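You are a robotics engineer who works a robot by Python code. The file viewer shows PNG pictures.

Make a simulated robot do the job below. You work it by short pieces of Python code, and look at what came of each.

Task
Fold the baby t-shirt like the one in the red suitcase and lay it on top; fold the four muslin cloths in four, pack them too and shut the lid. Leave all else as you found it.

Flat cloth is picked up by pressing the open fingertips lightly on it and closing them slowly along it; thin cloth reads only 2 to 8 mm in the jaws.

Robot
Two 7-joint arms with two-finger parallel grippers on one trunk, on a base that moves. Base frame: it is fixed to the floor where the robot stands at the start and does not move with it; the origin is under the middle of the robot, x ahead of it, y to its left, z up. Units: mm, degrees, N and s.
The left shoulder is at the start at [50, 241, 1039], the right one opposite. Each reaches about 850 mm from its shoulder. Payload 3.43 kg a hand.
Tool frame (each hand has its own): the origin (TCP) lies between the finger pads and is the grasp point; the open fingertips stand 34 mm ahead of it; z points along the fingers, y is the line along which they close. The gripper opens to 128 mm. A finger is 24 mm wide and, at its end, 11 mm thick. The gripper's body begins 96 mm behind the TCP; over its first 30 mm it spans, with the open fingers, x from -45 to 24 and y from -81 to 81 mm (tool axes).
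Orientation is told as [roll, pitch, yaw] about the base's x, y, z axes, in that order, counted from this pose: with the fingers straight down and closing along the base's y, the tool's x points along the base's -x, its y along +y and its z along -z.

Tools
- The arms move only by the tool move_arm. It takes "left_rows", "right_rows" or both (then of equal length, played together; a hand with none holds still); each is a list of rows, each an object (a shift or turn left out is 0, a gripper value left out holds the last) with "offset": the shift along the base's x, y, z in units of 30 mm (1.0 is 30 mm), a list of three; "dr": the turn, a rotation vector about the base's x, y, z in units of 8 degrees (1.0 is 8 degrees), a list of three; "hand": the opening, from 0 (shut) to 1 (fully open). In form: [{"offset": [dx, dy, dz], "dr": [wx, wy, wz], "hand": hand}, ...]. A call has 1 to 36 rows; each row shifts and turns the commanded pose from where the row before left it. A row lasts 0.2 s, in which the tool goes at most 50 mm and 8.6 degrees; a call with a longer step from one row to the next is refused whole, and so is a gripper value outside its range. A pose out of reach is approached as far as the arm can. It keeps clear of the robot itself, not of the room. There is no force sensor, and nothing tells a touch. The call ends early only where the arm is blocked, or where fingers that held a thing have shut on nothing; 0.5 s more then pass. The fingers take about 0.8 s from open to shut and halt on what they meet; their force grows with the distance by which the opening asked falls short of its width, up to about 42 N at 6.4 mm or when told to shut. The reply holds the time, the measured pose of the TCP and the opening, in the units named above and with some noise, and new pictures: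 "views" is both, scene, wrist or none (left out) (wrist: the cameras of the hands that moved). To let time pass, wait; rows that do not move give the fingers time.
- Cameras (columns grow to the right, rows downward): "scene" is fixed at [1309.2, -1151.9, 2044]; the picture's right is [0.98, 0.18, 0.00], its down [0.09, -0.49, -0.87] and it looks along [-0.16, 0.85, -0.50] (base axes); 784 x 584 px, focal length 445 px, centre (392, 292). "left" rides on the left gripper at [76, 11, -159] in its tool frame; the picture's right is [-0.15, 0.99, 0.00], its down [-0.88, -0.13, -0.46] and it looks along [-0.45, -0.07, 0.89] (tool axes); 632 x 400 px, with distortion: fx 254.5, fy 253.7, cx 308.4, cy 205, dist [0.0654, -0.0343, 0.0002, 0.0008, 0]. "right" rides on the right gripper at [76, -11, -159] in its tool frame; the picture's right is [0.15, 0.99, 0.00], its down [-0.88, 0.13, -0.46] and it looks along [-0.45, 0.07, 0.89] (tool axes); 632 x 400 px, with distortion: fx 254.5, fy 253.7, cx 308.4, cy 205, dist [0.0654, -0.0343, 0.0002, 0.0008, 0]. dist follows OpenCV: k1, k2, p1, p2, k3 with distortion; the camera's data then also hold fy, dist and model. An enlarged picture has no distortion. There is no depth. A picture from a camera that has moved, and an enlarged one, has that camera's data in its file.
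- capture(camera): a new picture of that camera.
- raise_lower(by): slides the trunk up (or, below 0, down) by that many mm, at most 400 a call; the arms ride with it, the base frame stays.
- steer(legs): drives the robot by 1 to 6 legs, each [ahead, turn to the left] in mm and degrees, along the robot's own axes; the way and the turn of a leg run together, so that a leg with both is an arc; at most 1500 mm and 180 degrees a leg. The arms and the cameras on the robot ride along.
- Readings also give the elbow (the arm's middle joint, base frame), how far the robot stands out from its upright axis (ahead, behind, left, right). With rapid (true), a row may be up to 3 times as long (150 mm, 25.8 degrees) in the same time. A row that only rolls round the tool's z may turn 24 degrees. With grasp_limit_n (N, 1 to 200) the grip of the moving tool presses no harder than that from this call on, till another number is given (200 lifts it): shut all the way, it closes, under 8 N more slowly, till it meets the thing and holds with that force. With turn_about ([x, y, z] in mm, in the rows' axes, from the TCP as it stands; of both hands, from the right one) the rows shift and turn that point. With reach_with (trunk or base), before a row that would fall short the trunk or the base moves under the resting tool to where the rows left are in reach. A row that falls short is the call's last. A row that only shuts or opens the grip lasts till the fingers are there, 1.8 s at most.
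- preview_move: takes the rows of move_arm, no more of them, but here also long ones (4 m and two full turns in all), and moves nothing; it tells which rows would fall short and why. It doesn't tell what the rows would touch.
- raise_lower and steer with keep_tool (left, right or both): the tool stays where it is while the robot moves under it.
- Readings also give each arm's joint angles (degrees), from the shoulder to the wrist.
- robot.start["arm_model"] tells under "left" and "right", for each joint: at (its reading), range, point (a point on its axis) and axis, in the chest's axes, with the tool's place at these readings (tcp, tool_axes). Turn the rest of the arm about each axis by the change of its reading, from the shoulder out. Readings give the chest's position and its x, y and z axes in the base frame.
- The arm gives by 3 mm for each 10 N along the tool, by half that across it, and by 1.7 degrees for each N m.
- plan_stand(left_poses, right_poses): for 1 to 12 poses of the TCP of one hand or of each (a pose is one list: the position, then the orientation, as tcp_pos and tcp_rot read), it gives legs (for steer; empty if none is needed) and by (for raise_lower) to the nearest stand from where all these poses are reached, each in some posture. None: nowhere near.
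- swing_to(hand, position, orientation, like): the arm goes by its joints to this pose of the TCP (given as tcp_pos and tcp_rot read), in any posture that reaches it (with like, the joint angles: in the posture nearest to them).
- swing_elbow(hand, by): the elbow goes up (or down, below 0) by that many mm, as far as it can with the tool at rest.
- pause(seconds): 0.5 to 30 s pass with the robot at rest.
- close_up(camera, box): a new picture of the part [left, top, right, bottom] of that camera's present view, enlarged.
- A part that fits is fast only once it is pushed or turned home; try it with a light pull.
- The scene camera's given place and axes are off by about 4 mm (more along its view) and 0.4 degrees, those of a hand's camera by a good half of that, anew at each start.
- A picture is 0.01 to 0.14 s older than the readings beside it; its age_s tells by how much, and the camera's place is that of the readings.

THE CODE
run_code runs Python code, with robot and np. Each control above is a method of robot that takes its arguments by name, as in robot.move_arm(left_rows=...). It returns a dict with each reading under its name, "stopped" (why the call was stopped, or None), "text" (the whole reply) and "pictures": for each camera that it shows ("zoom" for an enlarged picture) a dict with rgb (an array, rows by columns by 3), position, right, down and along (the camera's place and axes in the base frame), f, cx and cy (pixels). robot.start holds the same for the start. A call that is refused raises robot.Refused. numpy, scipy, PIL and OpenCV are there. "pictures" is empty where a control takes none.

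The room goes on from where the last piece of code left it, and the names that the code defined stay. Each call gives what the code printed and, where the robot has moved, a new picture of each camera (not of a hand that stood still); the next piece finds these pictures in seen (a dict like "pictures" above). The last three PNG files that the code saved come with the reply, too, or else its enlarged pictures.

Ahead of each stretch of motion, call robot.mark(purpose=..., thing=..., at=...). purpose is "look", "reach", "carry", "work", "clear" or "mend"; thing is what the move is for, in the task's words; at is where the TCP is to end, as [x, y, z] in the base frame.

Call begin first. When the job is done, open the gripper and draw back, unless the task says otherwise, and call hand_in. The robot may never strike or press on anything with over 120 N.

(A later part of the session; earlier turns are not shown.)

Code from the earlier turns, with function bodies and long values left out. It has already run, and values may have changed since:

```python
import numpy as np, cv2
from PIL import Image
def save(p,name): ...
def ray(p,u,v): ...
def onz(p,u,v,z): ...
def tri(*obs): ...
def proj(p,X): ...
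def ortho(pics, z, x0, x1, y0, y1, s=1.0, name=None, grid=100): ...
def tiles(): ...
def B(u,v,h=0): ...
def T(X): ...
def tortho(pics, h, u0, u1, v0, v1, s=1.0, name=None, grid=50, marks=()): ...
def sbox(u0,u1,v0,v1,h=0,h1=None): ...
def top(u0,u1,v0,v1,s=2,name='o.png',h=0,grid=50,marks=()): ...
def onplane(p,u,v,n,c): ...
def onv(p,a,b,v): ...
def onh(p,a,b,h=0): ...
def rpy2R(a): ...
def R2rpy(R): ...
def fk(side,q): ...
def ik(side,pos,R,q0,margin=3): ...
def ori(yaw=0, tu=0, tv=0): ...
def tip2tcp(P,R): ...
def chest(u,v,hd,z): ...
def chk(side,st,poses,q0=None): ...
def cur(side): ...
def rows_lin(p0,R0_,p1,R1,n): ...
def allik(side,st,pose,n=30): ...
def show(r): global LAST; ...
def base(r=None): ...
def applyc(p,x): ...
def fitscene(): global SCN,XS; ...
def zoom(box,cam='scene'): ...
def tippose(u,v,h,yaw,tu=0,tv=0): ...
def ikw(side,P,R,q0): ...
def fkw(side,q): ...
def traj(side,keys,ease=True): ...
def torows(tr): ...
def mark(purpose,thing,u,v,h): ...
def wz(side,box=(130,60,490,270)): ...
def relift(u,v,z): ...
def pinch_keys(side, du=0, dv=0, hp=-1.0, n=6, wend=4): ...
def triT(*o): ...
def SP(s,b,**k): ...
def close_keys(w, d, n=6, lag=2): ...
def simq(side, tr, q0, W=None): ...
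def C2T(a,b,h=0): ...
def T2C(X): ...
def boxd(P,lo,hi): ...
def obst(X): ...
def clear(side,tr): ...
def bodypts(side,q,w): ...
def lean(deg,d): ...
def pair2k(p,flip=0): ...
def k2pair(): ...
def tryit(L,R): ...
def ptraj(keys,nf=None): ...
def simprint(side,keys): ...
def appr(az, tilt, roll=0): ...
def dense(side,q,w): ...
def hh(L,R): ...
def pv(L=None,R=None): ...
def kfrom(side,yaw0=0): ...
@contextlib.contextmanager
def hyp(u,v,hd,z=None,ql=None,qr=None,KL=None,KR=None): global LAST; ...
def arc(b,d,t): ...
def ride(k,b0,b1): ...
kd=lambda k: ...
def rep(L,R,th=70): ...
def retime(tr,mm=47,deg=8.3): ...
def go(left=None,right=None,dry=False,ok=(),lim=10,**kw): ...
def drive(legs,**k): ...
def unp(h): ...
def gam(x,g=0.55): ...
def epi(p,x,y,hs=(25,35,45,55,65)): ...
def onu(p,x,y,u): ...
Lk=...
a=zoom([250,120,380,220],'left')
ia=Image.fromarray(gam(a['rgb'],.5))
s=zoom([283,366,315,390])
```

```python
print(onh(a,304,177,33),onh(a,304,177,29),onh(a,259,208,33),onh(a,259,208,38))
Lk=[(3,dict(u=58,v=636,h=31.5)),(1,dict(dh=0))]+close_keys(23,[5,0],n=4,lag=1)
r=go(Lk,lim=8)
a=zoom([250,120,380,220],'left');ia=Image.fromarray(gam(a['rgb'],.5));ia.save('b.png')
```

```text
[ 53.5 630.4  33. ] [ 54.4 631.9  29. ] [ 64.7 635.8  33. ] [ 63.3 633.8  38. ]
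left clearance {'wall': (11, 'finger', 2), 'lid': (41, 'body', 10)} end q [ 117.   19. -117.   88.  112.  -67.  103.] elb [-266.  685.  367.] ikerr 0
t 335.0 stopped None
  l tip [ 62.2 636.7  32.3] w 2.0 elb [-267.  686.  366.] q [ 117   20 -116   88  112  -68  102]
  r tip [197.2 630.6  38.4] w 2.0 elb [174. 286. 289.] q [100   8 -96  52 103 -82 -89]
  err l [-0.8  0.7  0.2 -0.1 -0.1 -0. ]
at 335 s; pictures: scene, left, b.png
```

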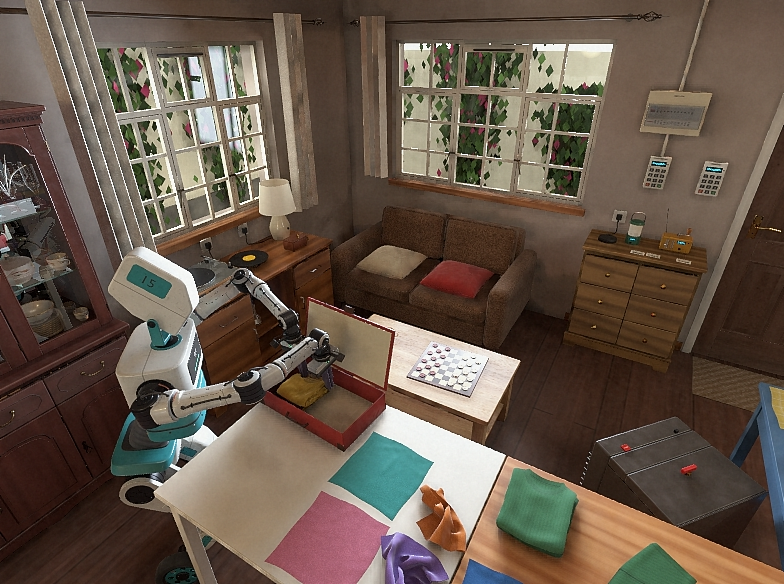

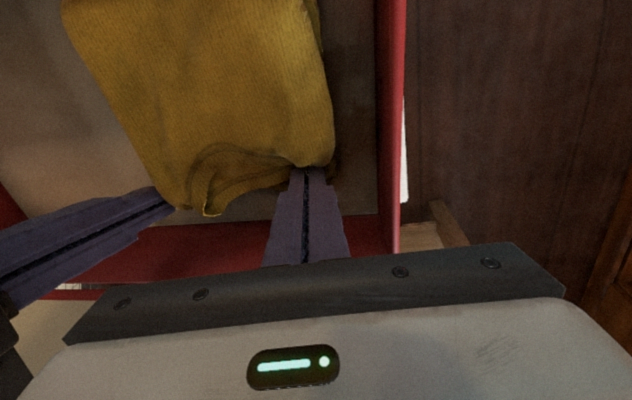

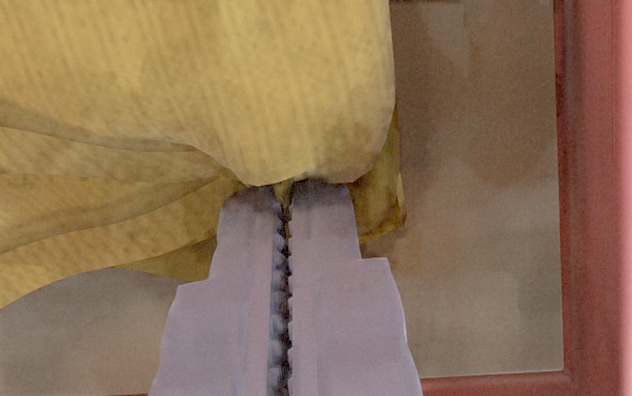

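```python
Lk=[(2,dict(h=39,dv=4)),(4,dict(u=58,v=659,h=41,tv=4))]
r=go(Lk,lim=7)
s=zoom([272,364,342,416]);Image.fromarray(gam(s['rgb'],.7)).save('c.png')
a=zoom([110,0,420,230],'left');Image.fromarray(gam(a['rgb'],.7)).save('b.png')
```

```text
left clearance {'wall': (22, 'finger', 6), 'lid': (25, 'body', 6)} end q [ 118.   21. -117.   88.  111.  -68.  101.] elb [-274.  688.  370.] ikerr 0
t 336.6 stopped None
  l tip [ 57.2 660.1  41.5] w 2.0 elb [-275.  689.  368.] q [ 118   21 -117   88  111  -69  101]
  r tip [197.2 630.6  38.4] w 2.0 elb [174. 286. 289.] q [100   8 -96  52 103 -82 -89]
  err l [-0.8  1.1  0.5  0.3  0.1 -0.2]
at 337 s; pictures: scene, left, c.png, b.png
```

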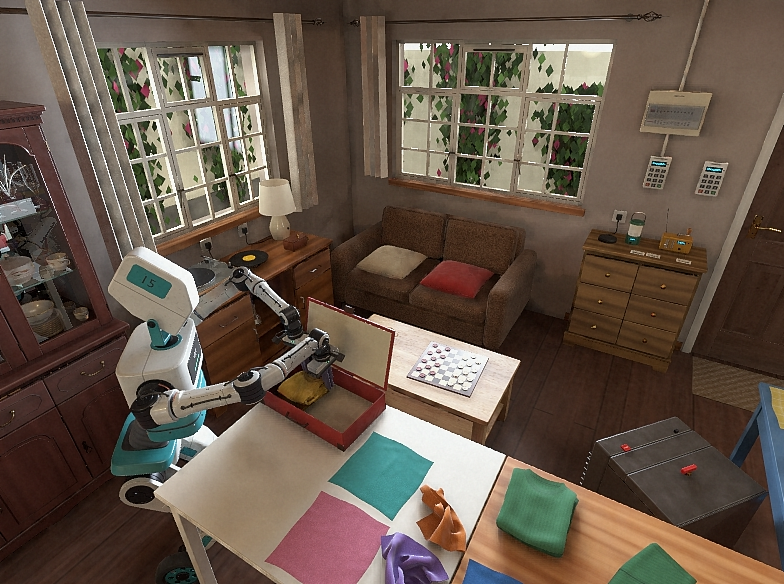

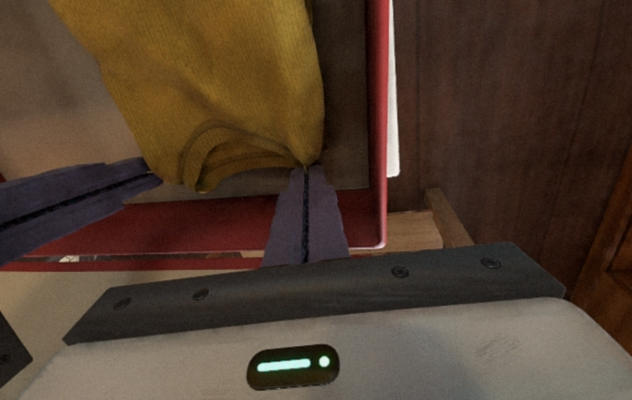

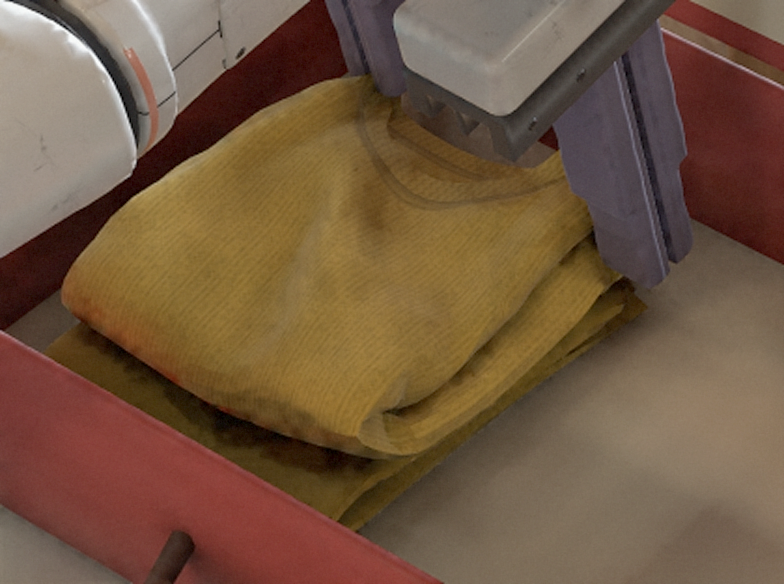

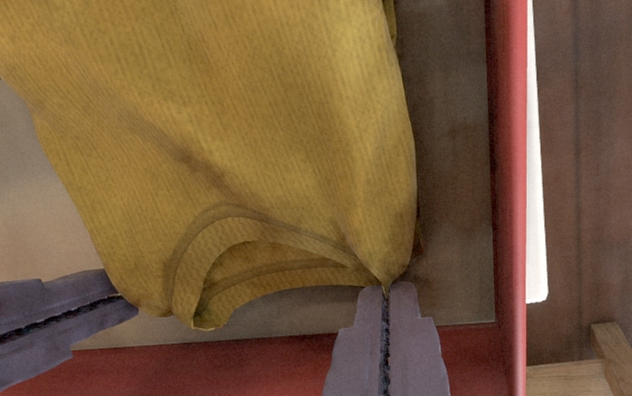

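```python
Lk=[(1,dict(h=39)),(3,dict(w=20)),(1,dict(dh=1)),(5,dict(u=72,v=650,h=110,tu=9,tv=6)),(4,dict(u=70,v=630,h=150,yaw=75))]
Rk=[(1,dict(h=37)),(3,dict(w=20,dv=3,tv=12)),(1,dict(dh=1)),(5,dict(u=210,v=622,h=105,tu=2,tv=12)),(4,dict(u=215,v=590,h=150,tu=4,tv=8))]
go(Lk,Rk,dry=True);hh(Lk,Rk)
mark('clear','baby t-shirt',70,630,150)
r=go(Lk,Rk,lim=7)
s=zoom([272,364,342,416]);Image.fromarray(gam(s['rgb'],.7)).save('c.png')
a=zoom([180,0,420,200],'left');b=zoom([230,110,450,260],'right')
tortho(a,45,10,230,460,690,2.5,'o.png',grid=20);i1=np.array(Image.open('o.png'));tortho(b,45,10,230,460,690,2.5,'o.png',grid=20);i2=np.array(Image.open('o.png'))
Image.fromarray(gam(np.hstack([i1,i2]),.7)).save('a.png')
```

```text
left clearance {'wall': (12, 'finger', 5), 'lid': (25, 'body', 4)} end q [ 126.   16. -109.   81.  117.  -81.   90.] elb [-268.  658.  411.] ikerr 0
right clearance {'wall': (32, 'finger', 5), 'lid': (26, 'body', 1)} end q [111.  11. -95.  55. 104. -93. -87.] elb [172. 260. 351.] ikerr 0
left rows 14 max step 18 mm 3.7 deg
right rows 14 max step 18 mm 1.4 deg
PREVIEW: every row is in reach
gap [42 42 42 42 43 43 42 39 36 33 32 33 34 36 36]
left clearance {'wall': (12, 'finger', 5), 'lid': (25, 'body', 4)} end q [ 126.   16. -109.   81.  117.  -81.   90.] elb [-268.  658.  411.] ikerr 0
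right clearance {'wall': (32, 'finger', 5), 'lid': (26, 'body', 1)} end q [111.  11. -95.  55. 104. -93. -87.] elb [172. 260. 351.] ikerr 0
t 340.1 stopped None
  l tip [ 69.6 630.9 150.4] w 20.0 elb [-268.  656.  414.] q [ 126   16 -110   81  117  -81   90]
  r tip [214.8 590.5 149.5] w 20.0 elb [172. 261. 349.] q [111  11 -94  55 103 -94 -88]
  err l [-0.4  0.9  0.4 -0.  -0.   0.2]
  err r [-0.2  0.5 -0.5  0.1 -0.  -0.1]
at 340 s; pictures: scene, right, left, c.png, o.png, a.png
```

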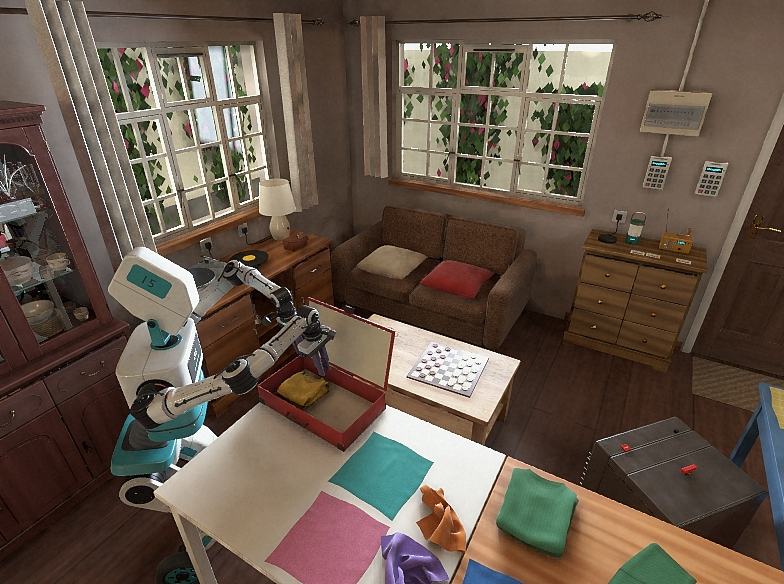

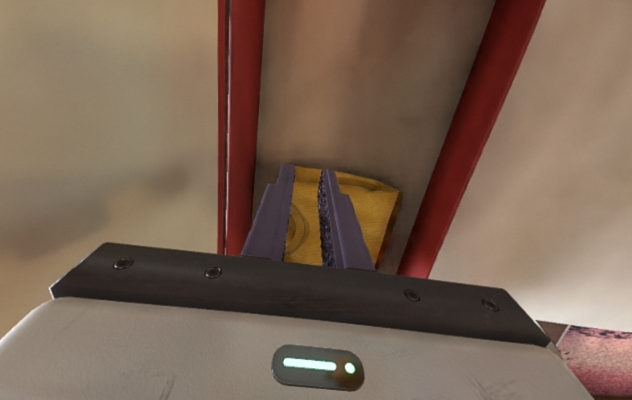

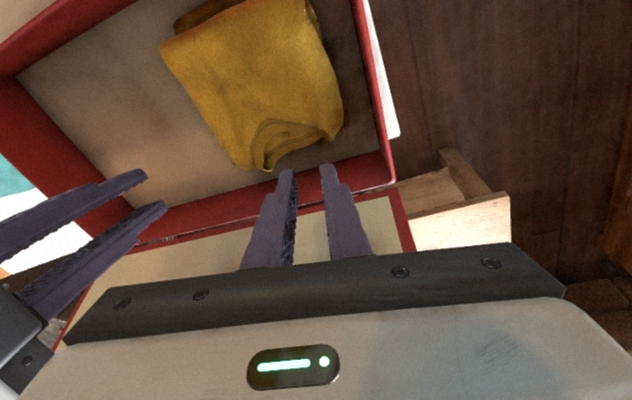

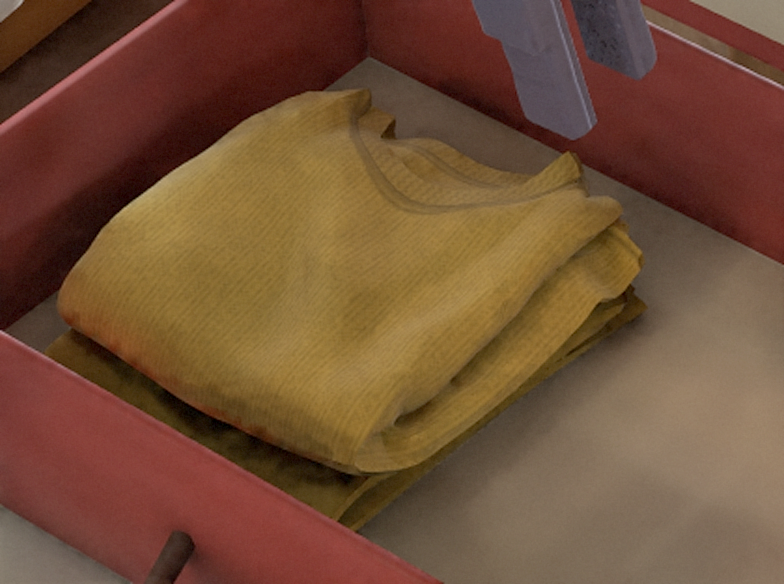

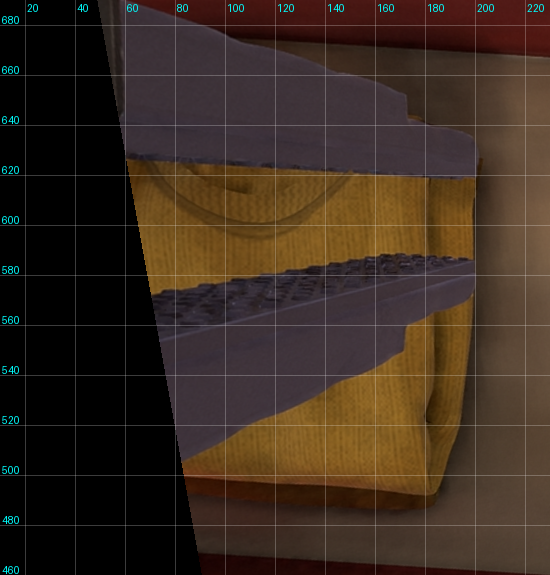

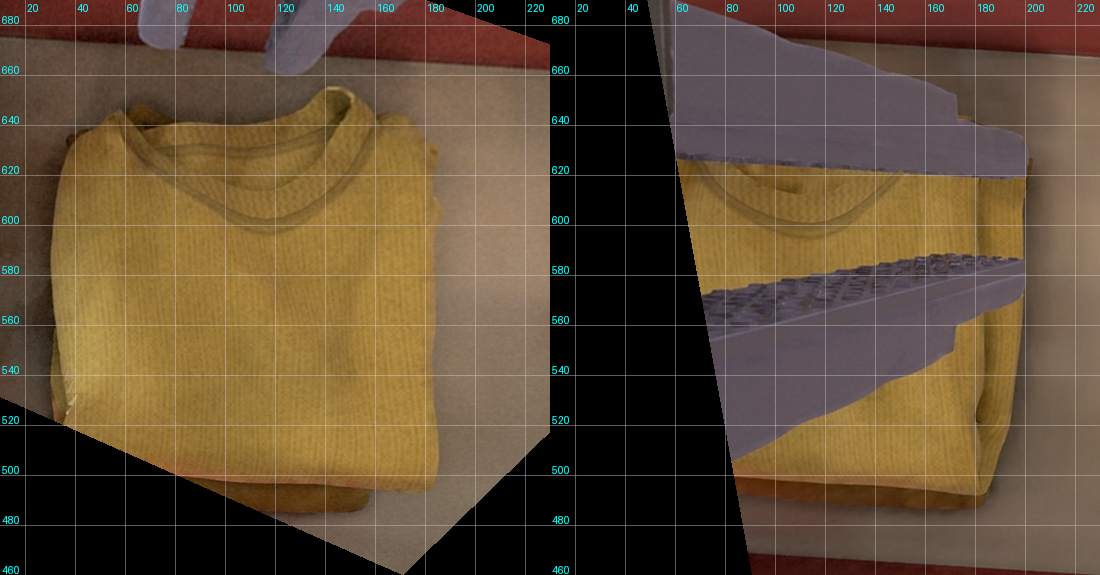

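```python
def relk(fw,lat,h,yaw,tf=0,w=40,b=None):
    b=b or base();a=np.radians(b[2]);e=np.array([np.cos(a),np.sin(a)]);n=np.array([-e[1],e[0]])
    p=np.array(b[:2])+fw*e+lat*n;return dict(u=p[0],v=p[1],h=h,yaw=b[2]+yaw,tu=tf*e[0],tv=tf*e[1],w=w)
Lk=[(5,dict(u=30,v=600,h=175,yaw=42,tu=6,tv=4)),(12,relk(390,95,175,-90,4))]
Rk=[(17,relk(390,-95,175,90,4))]
go(Lk,Rk,dry=True);hh(Lk,Rk)
b=base();legs=[[-120,-30],[0,-104],[395,0],[1100,180]]
for d,t in legs: b=arc(b,d,t);print(np.round(b))
p=zoom([0,150,400,450]);Image.fromarray(gam(p['rgb'],.7)).save('a.png')
for nm_,xy in (('sideboard fl',(215,415)),('sideboard fr',(330,315)),('cabinet',(115,430)),('cabinet2',(0,510))): print(nm_,T(onz(robot.capture(camera='scene')['pictures']['scene'],*xy,0)).round())
```

```text
left clearance {} end q [122.  30. -90. 104. 117. -98. -14.] elb [-326.  697.  389.] ikerr 0
right clearance {} end q [124.  30. -92. 104. 119. -96. -15.] elb [198. 153. 397.] ikerr 0
left rows 18 max step 13 mm 8.0 deg
right rows 18 max step 15 mm 3.1 deg
PREVIEW: every row is in reach
gap [ 36  33  32  35  38  41  42  46  51  60  70  78  82  86  91  95  98 100]
[-370.  169.   14.]
[-370.  169.  -90.]
[-368. -226.  -90.]
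[ 332. -222.   90.]
sideboard fl [-872.  788. -800.]
sideboard fr [-960. 2075. -800.]
cabinet [-1290.   400.  -800.]
cabinet2 [-1276.  -197.  -800.]
at 340 s; pictures: scene, a.png
```

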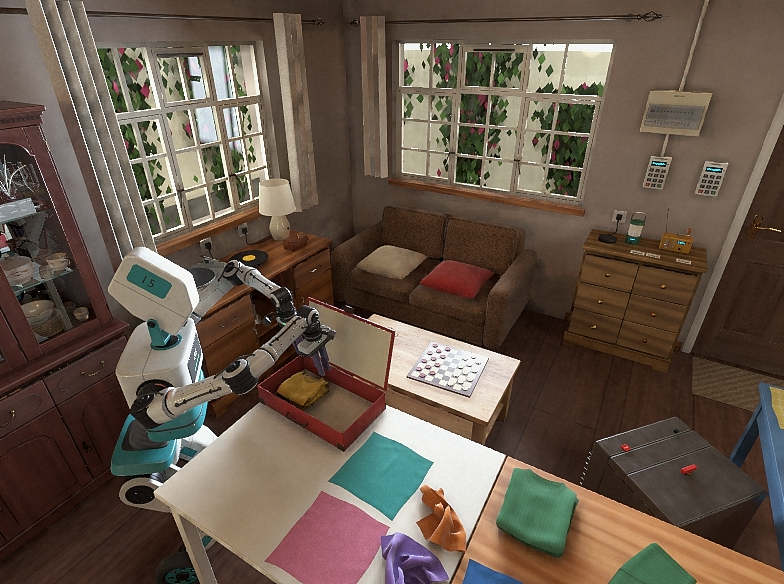

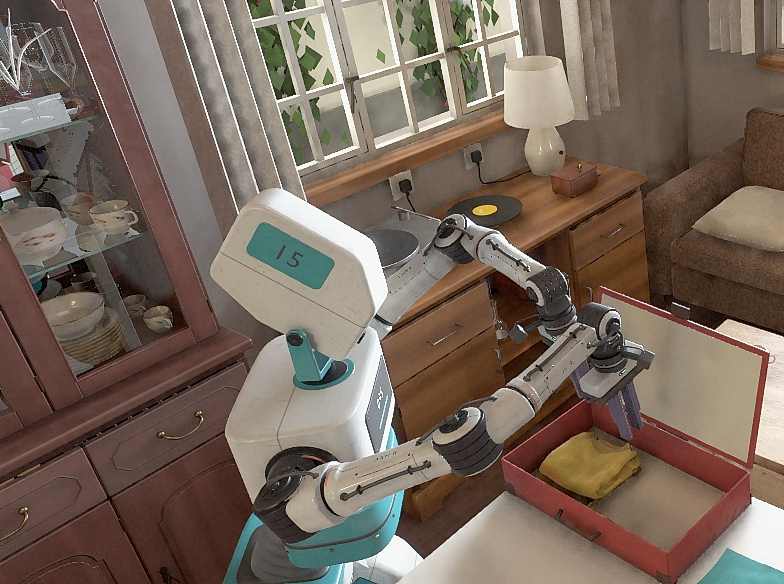

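```python
mark('clear','baby t-shirt',-50,570,175)
r=go(Lk,Rk)
a=zoom([60,0,560,300],'right');Image.fromarray(gam(a['rgb'],.7)).save('b.png')
mark('reach','muslin cloths',462,142,175)
r=drive([[-120,-30],[0,-104],[420,0],[1090,180]])
```

```text
t 344.2 stopped None
  l tip [-53.8 567.8 175. ] w 40.0 elb [-326.  699.  387.] q [122  30 -89 104 117 -98 -14]
  r tip [ 79.  431.9 174.1] w 38.9 elb [195. 151. 402.] q [126  30 -94 104 120 -95 -16]
  err l [-0.1  0.2 -0.   0.   0.2  0.1]
  err r [ 0.1  0.3 -0.9  0.  -0.1  0. ]
t 360.0 stopped None
  l tip [230.1 137.3 174.7] w 40.0 elb [-54.  40. 387.] q [122  30 -89 104 117 -98 -14]
  r tip [420.1 134.2 174.2] w 38.9 elb [701.  17. 402.] q [126  30 -94 104 120 -95 -16]
base [ 318.1 -254.5   88.9 1040.3]
left [230.1 137.3 174.7  -1.   -0.    4.   40. ]
right [420.1 134.2 174.2 179.   -0.    3.8  40. ]
at 360 s; pictures: scene, right, left, b.png
```

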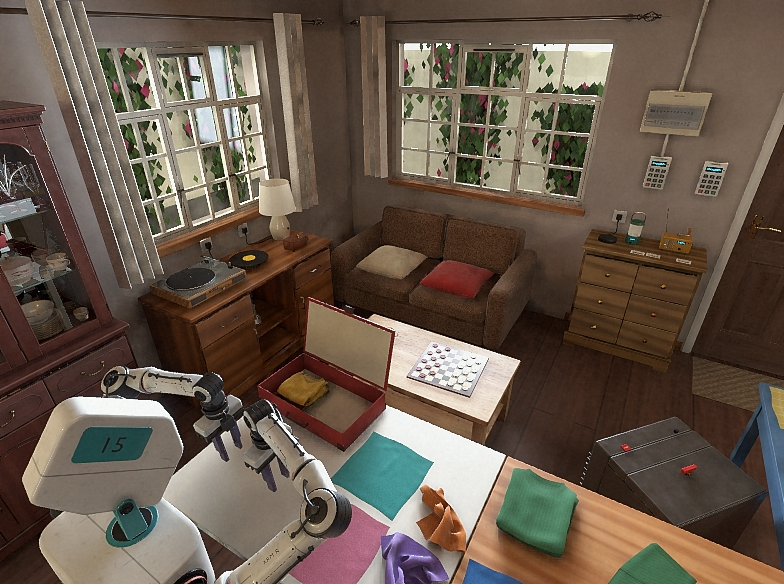

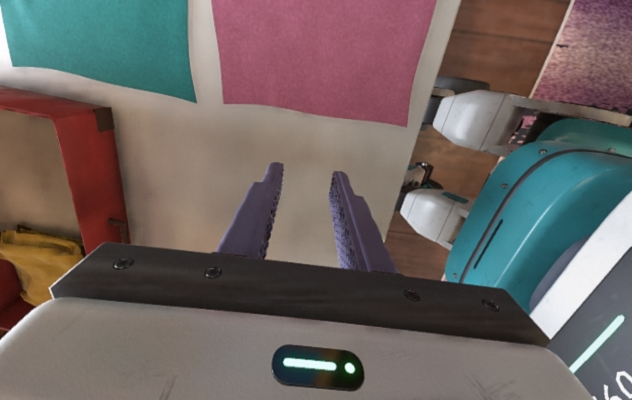

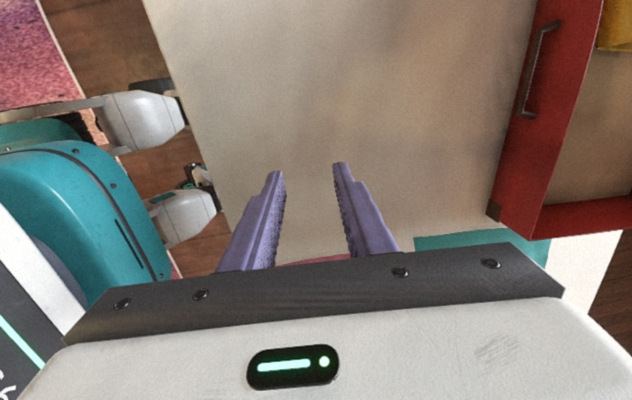

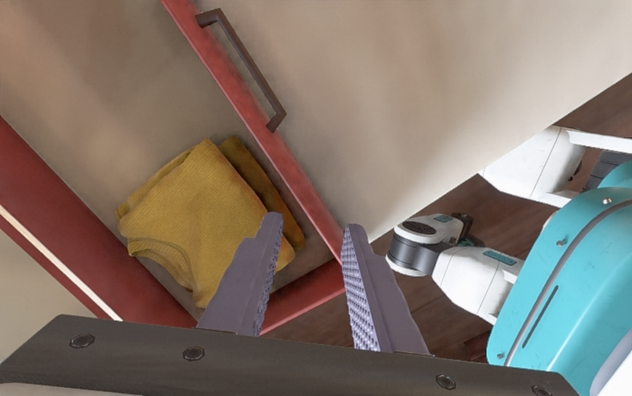

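```python
r=drive([[62,1]])
a=robot.capture(camera='left')['pictures']['left'];b=robot.capture(camera='right')['pictures']['right']
tortho([a,b],0,100,800,-40,600,1.4,'a.png')
top(420,920,200,600,2,'b.png',0)
```

```text
t 361.2 stopped None
  l tip [224.1 196.8 174.4] w 40.0 elb [-59.  94. 387.] q [122  30 -89 104 117 -98 -14]
  r tip [414.  196.9 173.9] w 38.9 elb [697.  83. 402.] q [126  30 -94 104 120 -95 -16]
base [ 318.9 -193.5   89.9 1040.3]
left [224.1 196.8 174.4  -0.   -0.1   4.   40. ]
right [414.  196.9 173.9 180.   -0.1   3.8  40. ]
at 361 s; pictures: scene, right, left, a.png, b.png
```

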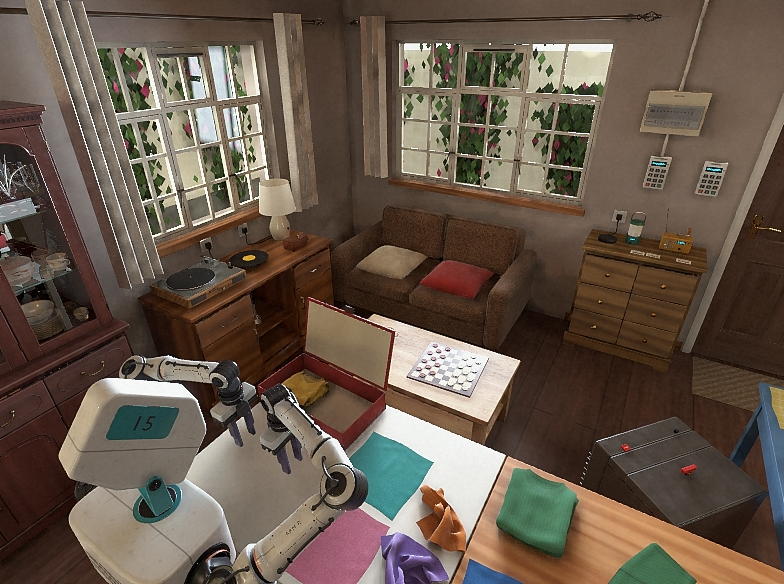

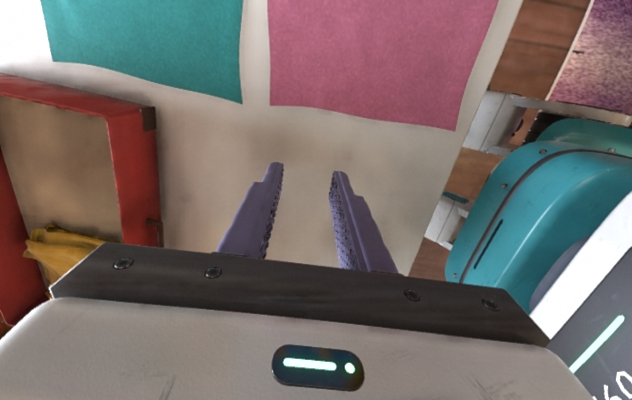

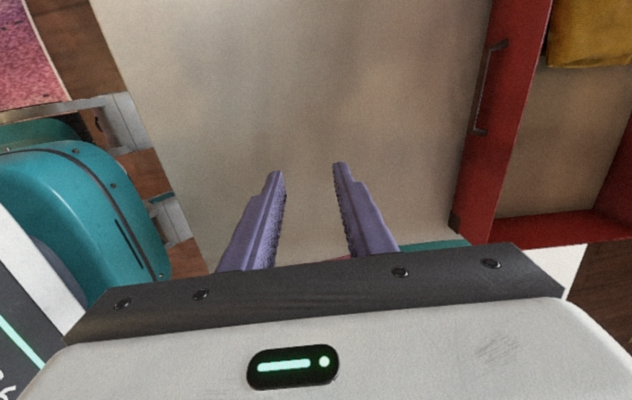

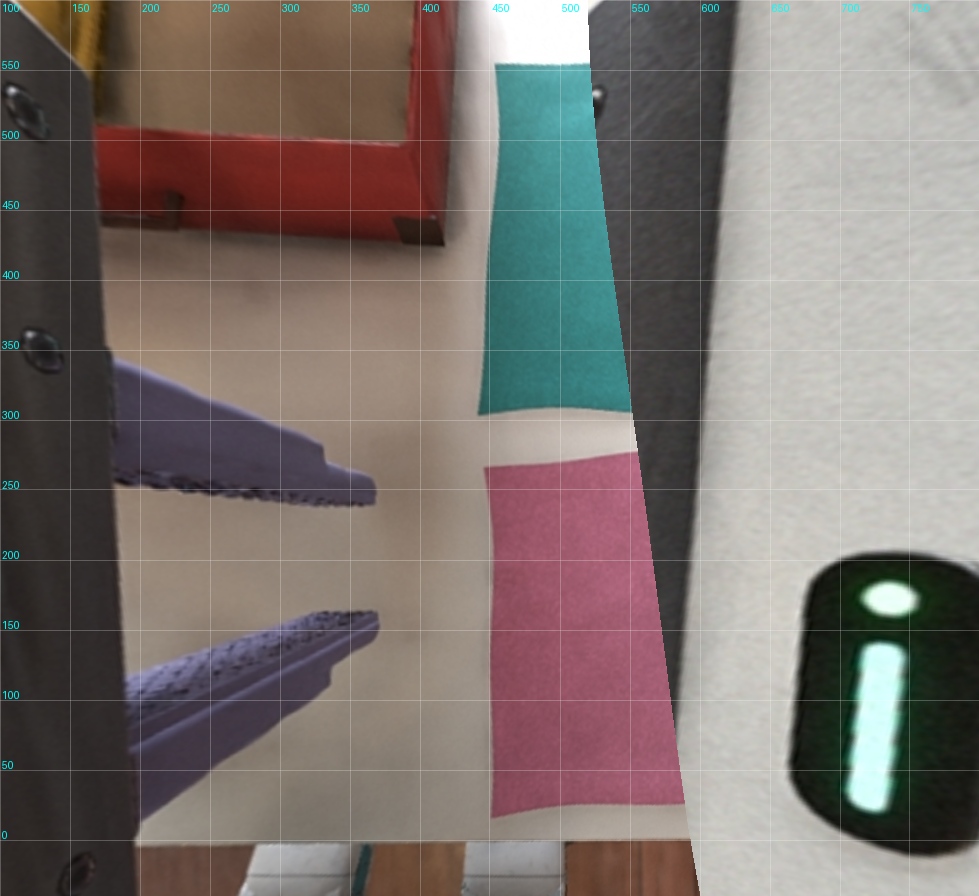

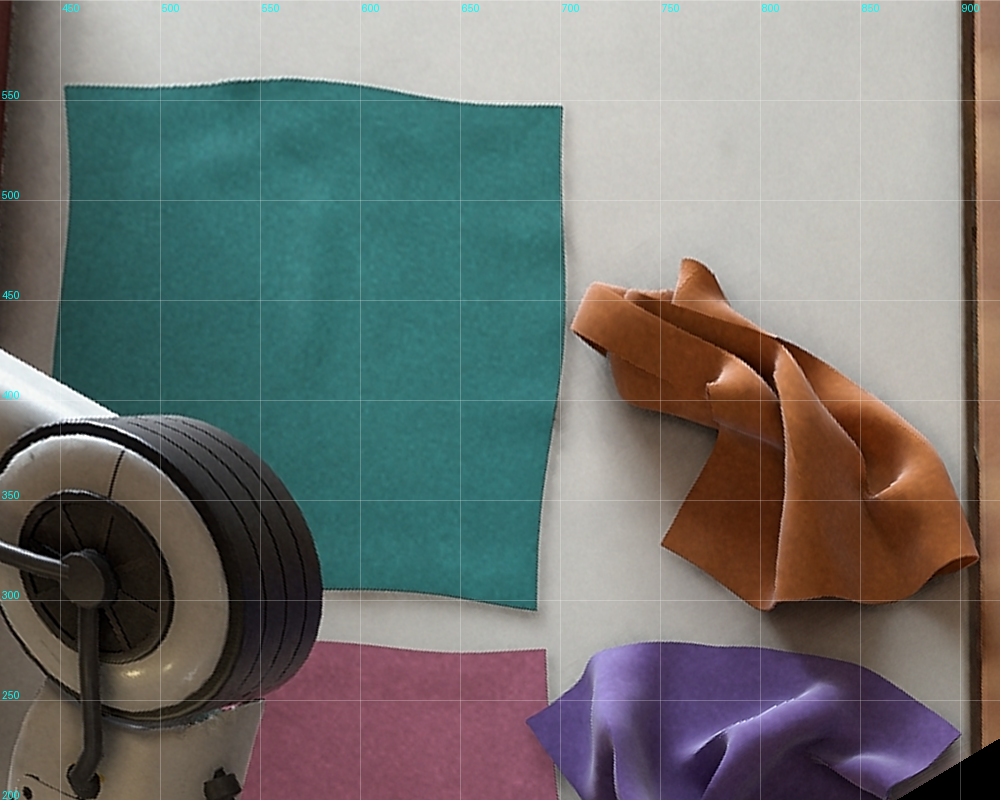

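```python
Lk=[(9,dict(u=455,v=146,h=95,tu=3,tv=0,w=34)),(3,dict(u=467,v=141,h=70,tu=2))]
Rk=[(9,dict(u=665,v=152,h=105,tu=2,tv=0,w=34)),(3,dict(u=680,v=150,h=80,tu=0))]
pv(Lk+[(4,dict(h=-2))],Rk+[(4,dict(h=-2))])
mark('reach','muslin cloths',467,141,0)
r=go(Lk,Rk)
a=robot.capture(camera='left')['pictures']['left'];b=robot.capture(camera='right')['pictures']['right']
tortho(a,0,400,600,-20,320,2.6,'a.png');tortho(b,0,580,800,-20,320,2.6,'b.png')
Image.fromarray(np.hstack([np.array(Image.open('a.png')),np.array(Image.open('b.png'))])).save('c.png')
```

```text
idx [ 1  2  3  4  5  6  7  8  9 10 11 12 13 14 15 16]
every row is in reach
left {} ikerr 0.0 q [ 107.  -12. -101.   86.  108.  -76.    4.]
right {} ikerr 0.0 q [ 113.   82. -109.  125.   95.  -92.  -48.]
t 364.0 stopped None
  l tip [467.1 140.8  70.4] w 33.9 elb [158. 133. 357.] q [113 -11 -94  83 113 -83   2]
  r tip [680.2 150.2  80.2] w 33.1 elb [861. -77. 275.] q [ 120   79 -101  121  105 -104  -48]
  err l [ 0.1 -0.2  0.4  0.1 -0.   0.3]
  err r [0.2 0.2 0.2 0.1 0.3 0. ]
at 364 s; pictures: scene, right, left, a.png, b.png, c.png
```

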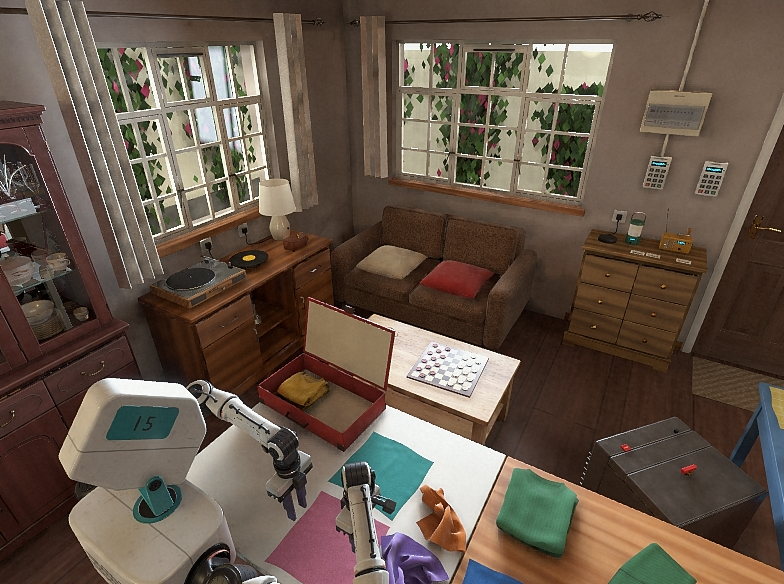

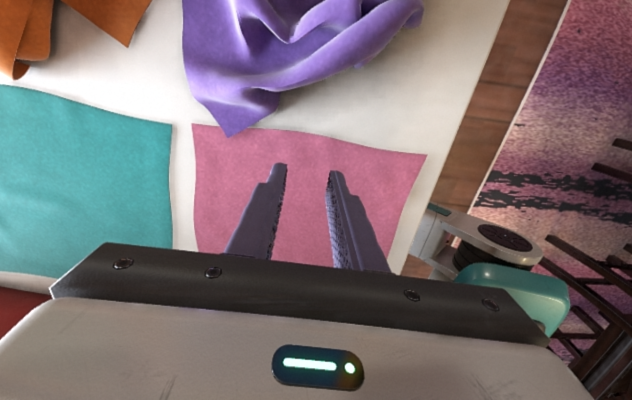

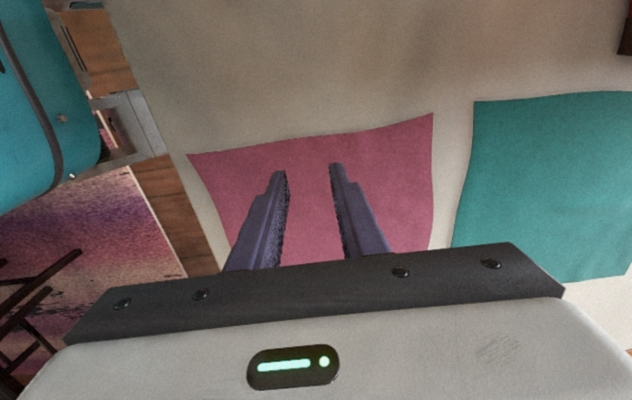

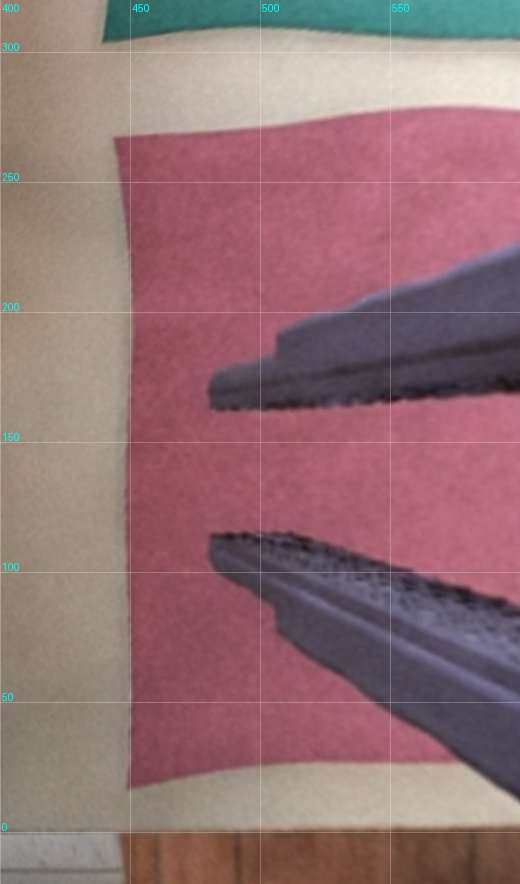

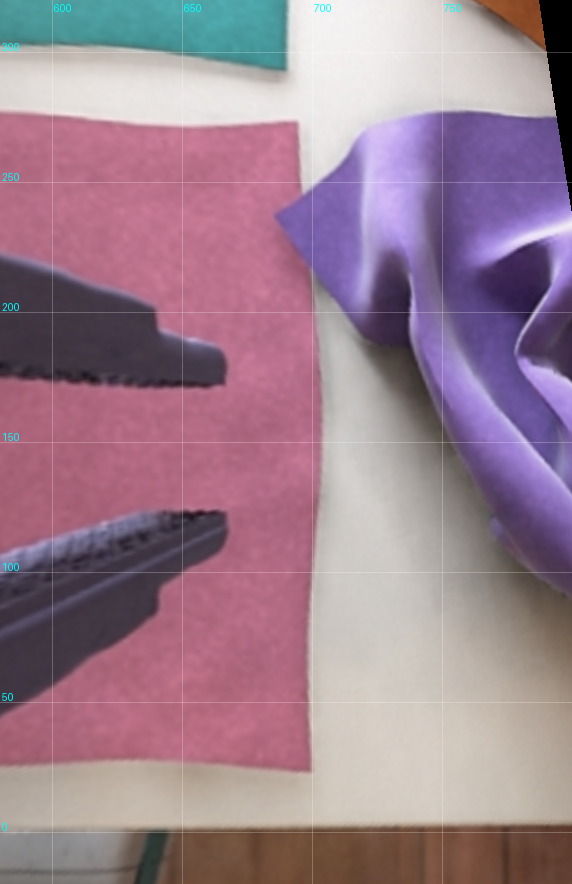

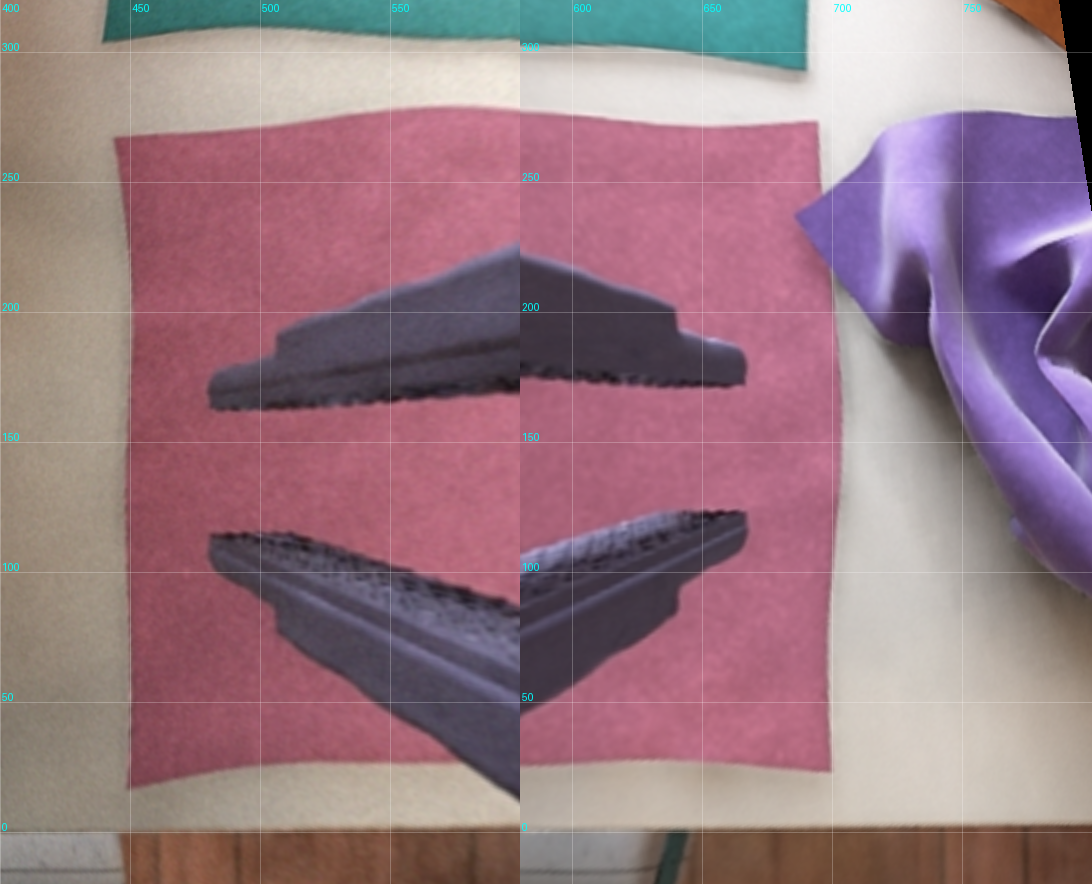

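```python
def pinch(u,v,h,n=4,nc=5,**k): return [(n,dict(u=u,v=v,h=h+13,**k)),(2,dict(h=h)),(1,dict(dh=0)),(nc,dict(w=0,dh=.4)),(2,dict(dh=.1))]
r=go(pinch(468,145.5,-2,tu=0,yaw=1),pinch(684,149.5,-2,yaw=181))
a=zoom([180,80,440,250],'left');b=zoom([180,80,440,250],'right')
Image.fromarray(np.vstack([a['rgb'],b['rgb']])).save('b.png')
```

```text
t 369.8 stopped None
  l tip [468.6 145.4   1.7] w 2.3 elb [173. 141. 324.] q [ 107  -14 -100   82  109  -79    4]
  r tip [683.9 149.    1.7] w 2.3 elb [866. -91. 255.] q [ 110   83 -105  124   95  -93  -50]
  err l [ 0.6 -0.1  3.2  0.   0.1  0.2]
  err r [-0.1 -0.5  3.2 -0.2 -0.2  0.2]
at 370 s; pictures: scene, right, left, b.png
```

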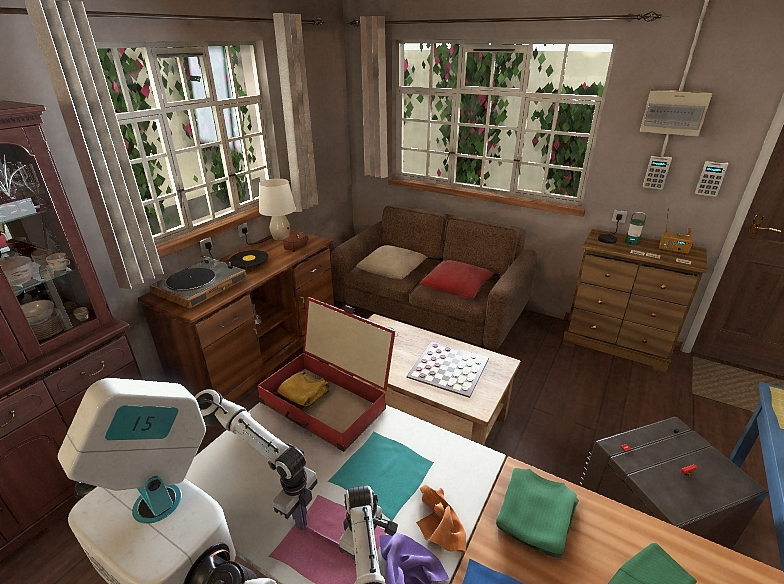

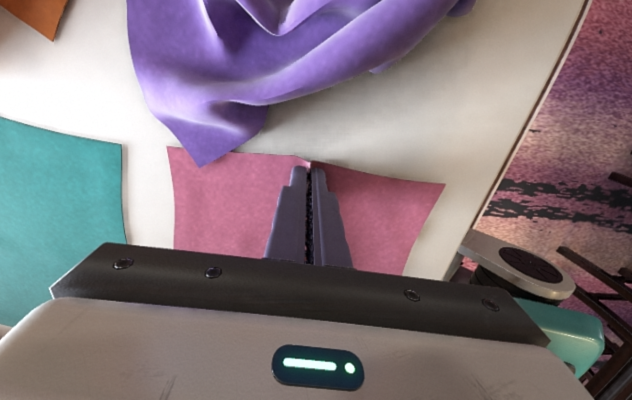

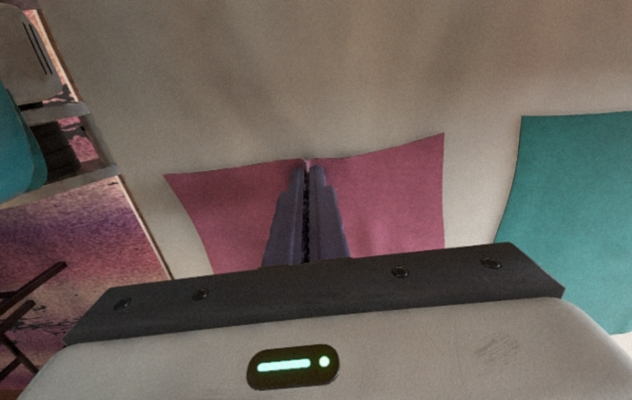

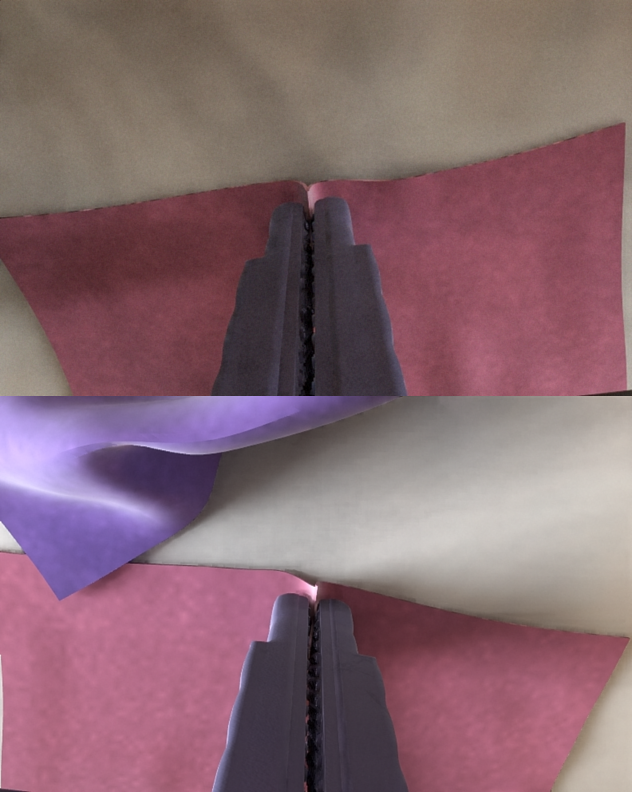

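```python
print(k2pair())
L,R=ptraj([(3,dict(du=-35,h=22,dhalf=.7)),(6,dict(u=450,v=215,h=135,phi=180,tilt=8)),(7,dict(u=325,v=335,h=138,tilt=20))])
go(L,R,dry=True)
mark('work','muslin cloths',320,195,13)
r=go(L,R)
a=zoom([160,60,460,260],'left');b=zoom([160,60,460,260],'right')
Image.fromarray(np.vstack([a['rgb'],b['rgb']])).save('b.png')
s=zoom([190,380,390,530]);Image.fromarray(s['rgb']).save('c.png')
```

```text
[576.  147.5  -1.5 181.1 108.   -0.   -0.    0. ]
left clearance {} end q [118.  28. -99.  96.  97. -84. -23.] elb [-51. 107. 372.] ikerr 0
right clearance {} end q [117.  30. -97.  97.  95. -86. -24.] elb [699. 105. 362.] ikerr 0
left rows 16 max step 32 mm 2.2 deg
right rows 16 max step 31 mm 2.2 deg
PREVIEW: every row is in reach
t 373.5 stopped None
  l tip [216.4 334.8 137.8] w 2.3 elb [-51. 107. 372.] q [119  28 -99  96  97 -84 -23]
  r tip [433.5 335.1 137.6] w 2.3 elb [698. 103. 368.] q [118  30 -99  97  96 -85 -24]
  err l [ 0.1 -0.2 -0.2  0.1 -0.1 -0.1]
  err r [-0.2  0.1 -0.4 -0.2  0.2 -0.1]
at 375 s; pictures: scene, right, left, b.png, c.png
```

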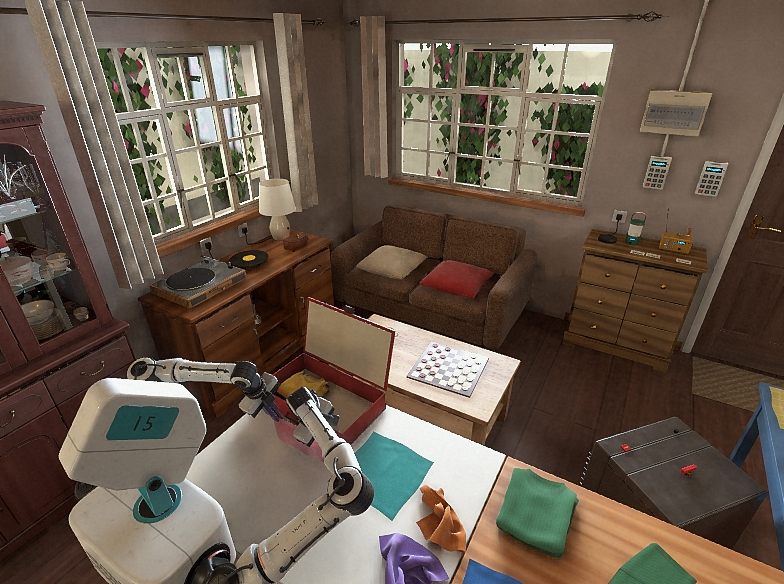

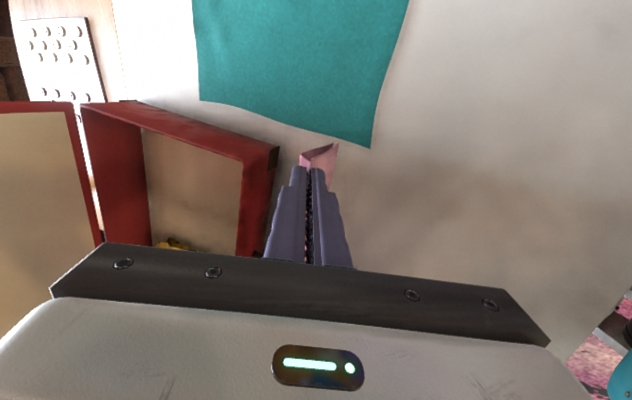

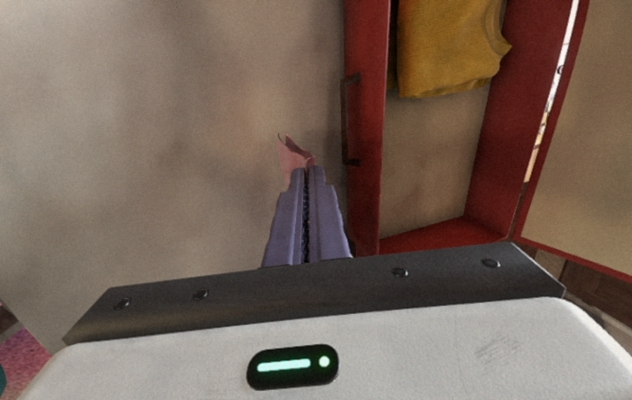

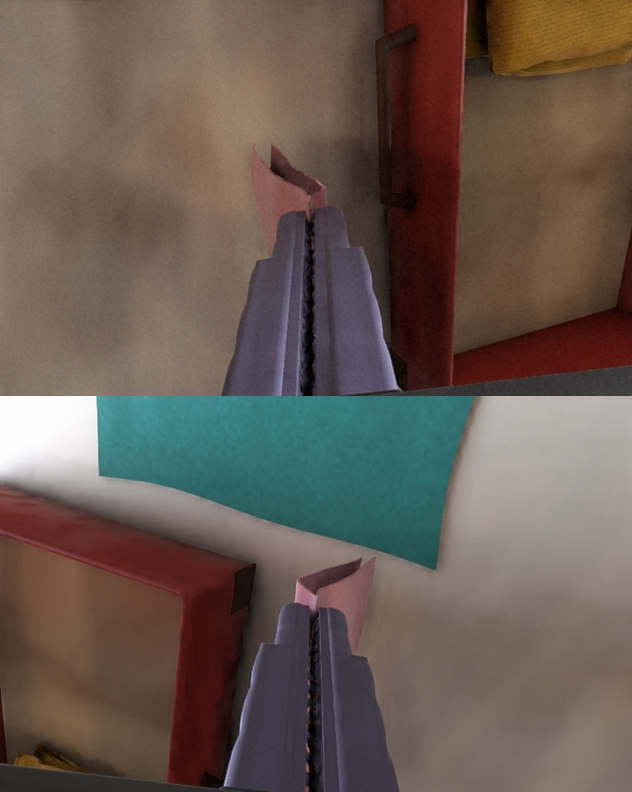

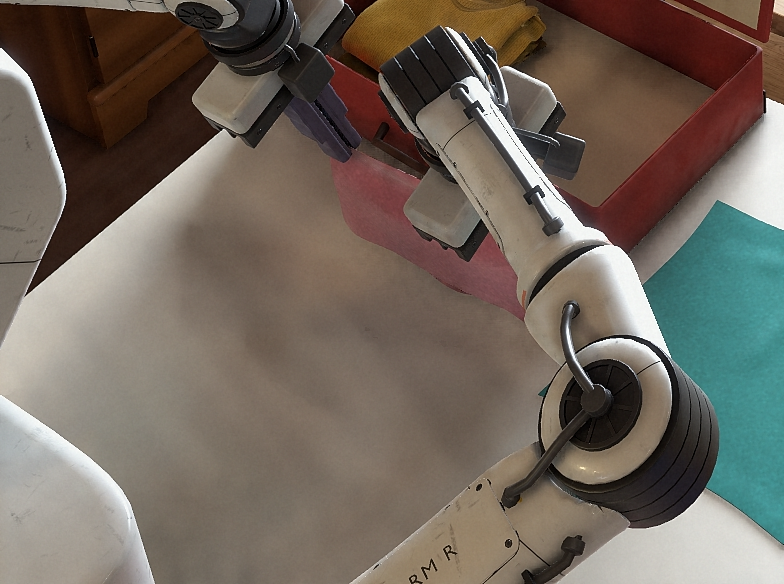

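```python
L,R=ptraj([(3,dict(u=308,v=305,h=108,tilt=23)),(4,dict(u=305,v=245,h=52,tilt=28)),(4,dict(v=196,h=13,tilt=32)),(2,dict(w=18,h=16,dv=-2)),(1,dict(dv=-2,dh=1)),(4,dict(v=165,h=60,tilt=22))])
go(L,R,dry=True)
r=go(L,R)
def wo(u0,u1,v0,v1,h=2,s=2,name='a.png',marks=(),grid=50):
    a=robot.capture(camera='left')['pictures']['left'];b=robot.capture(camera='right')['pictures']['right']
    ims=[]
    for p in (a,b):
        tortho(p,h,u0,u1,v0,v1,s,'/tmp/_o.png',grid=grid,marks=marks);ims.append(np.array(Image.open('/tmp/_o.png')))
    Image.fromarray(np.hstack(ims)).save(name);return a,b
a,b=wo(150,460,130,360)
```

```text
left clearance {} end q [104.  39. -85. 140.  86. -95.  10.] elb [-102.  103.  302.] ikerr 13
right clearance {} end q [119.  32. -99. 136.  90. -82.  14.] elb [707.  97. 369.] ikerr 0
left rows 18 max step 23 mm 3.4 deg
right rows 18 max step 23 mm 3.4 deg
PREVIEW: every row is in reach
t 378.8 stopped None
  l tip [196.6 164.5  60.3] w 18.3 elb [-98.  80. 365.] q [ 120   38 -101  140   90  -82   11]
  r tip [413.1 164.6  60.3] w 18.3 elb [707.  99. 369.] q [118  32 -99 136  90 -82  14]
  err l [ 0.3 -0.5  0.3  0.1  0.1  0.2]
  err r [-0.6 -0.4  0.3 -0.1 -0.1  0. ]
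at 379 s; pictures: scene, right, left, _o.png, a.png
```

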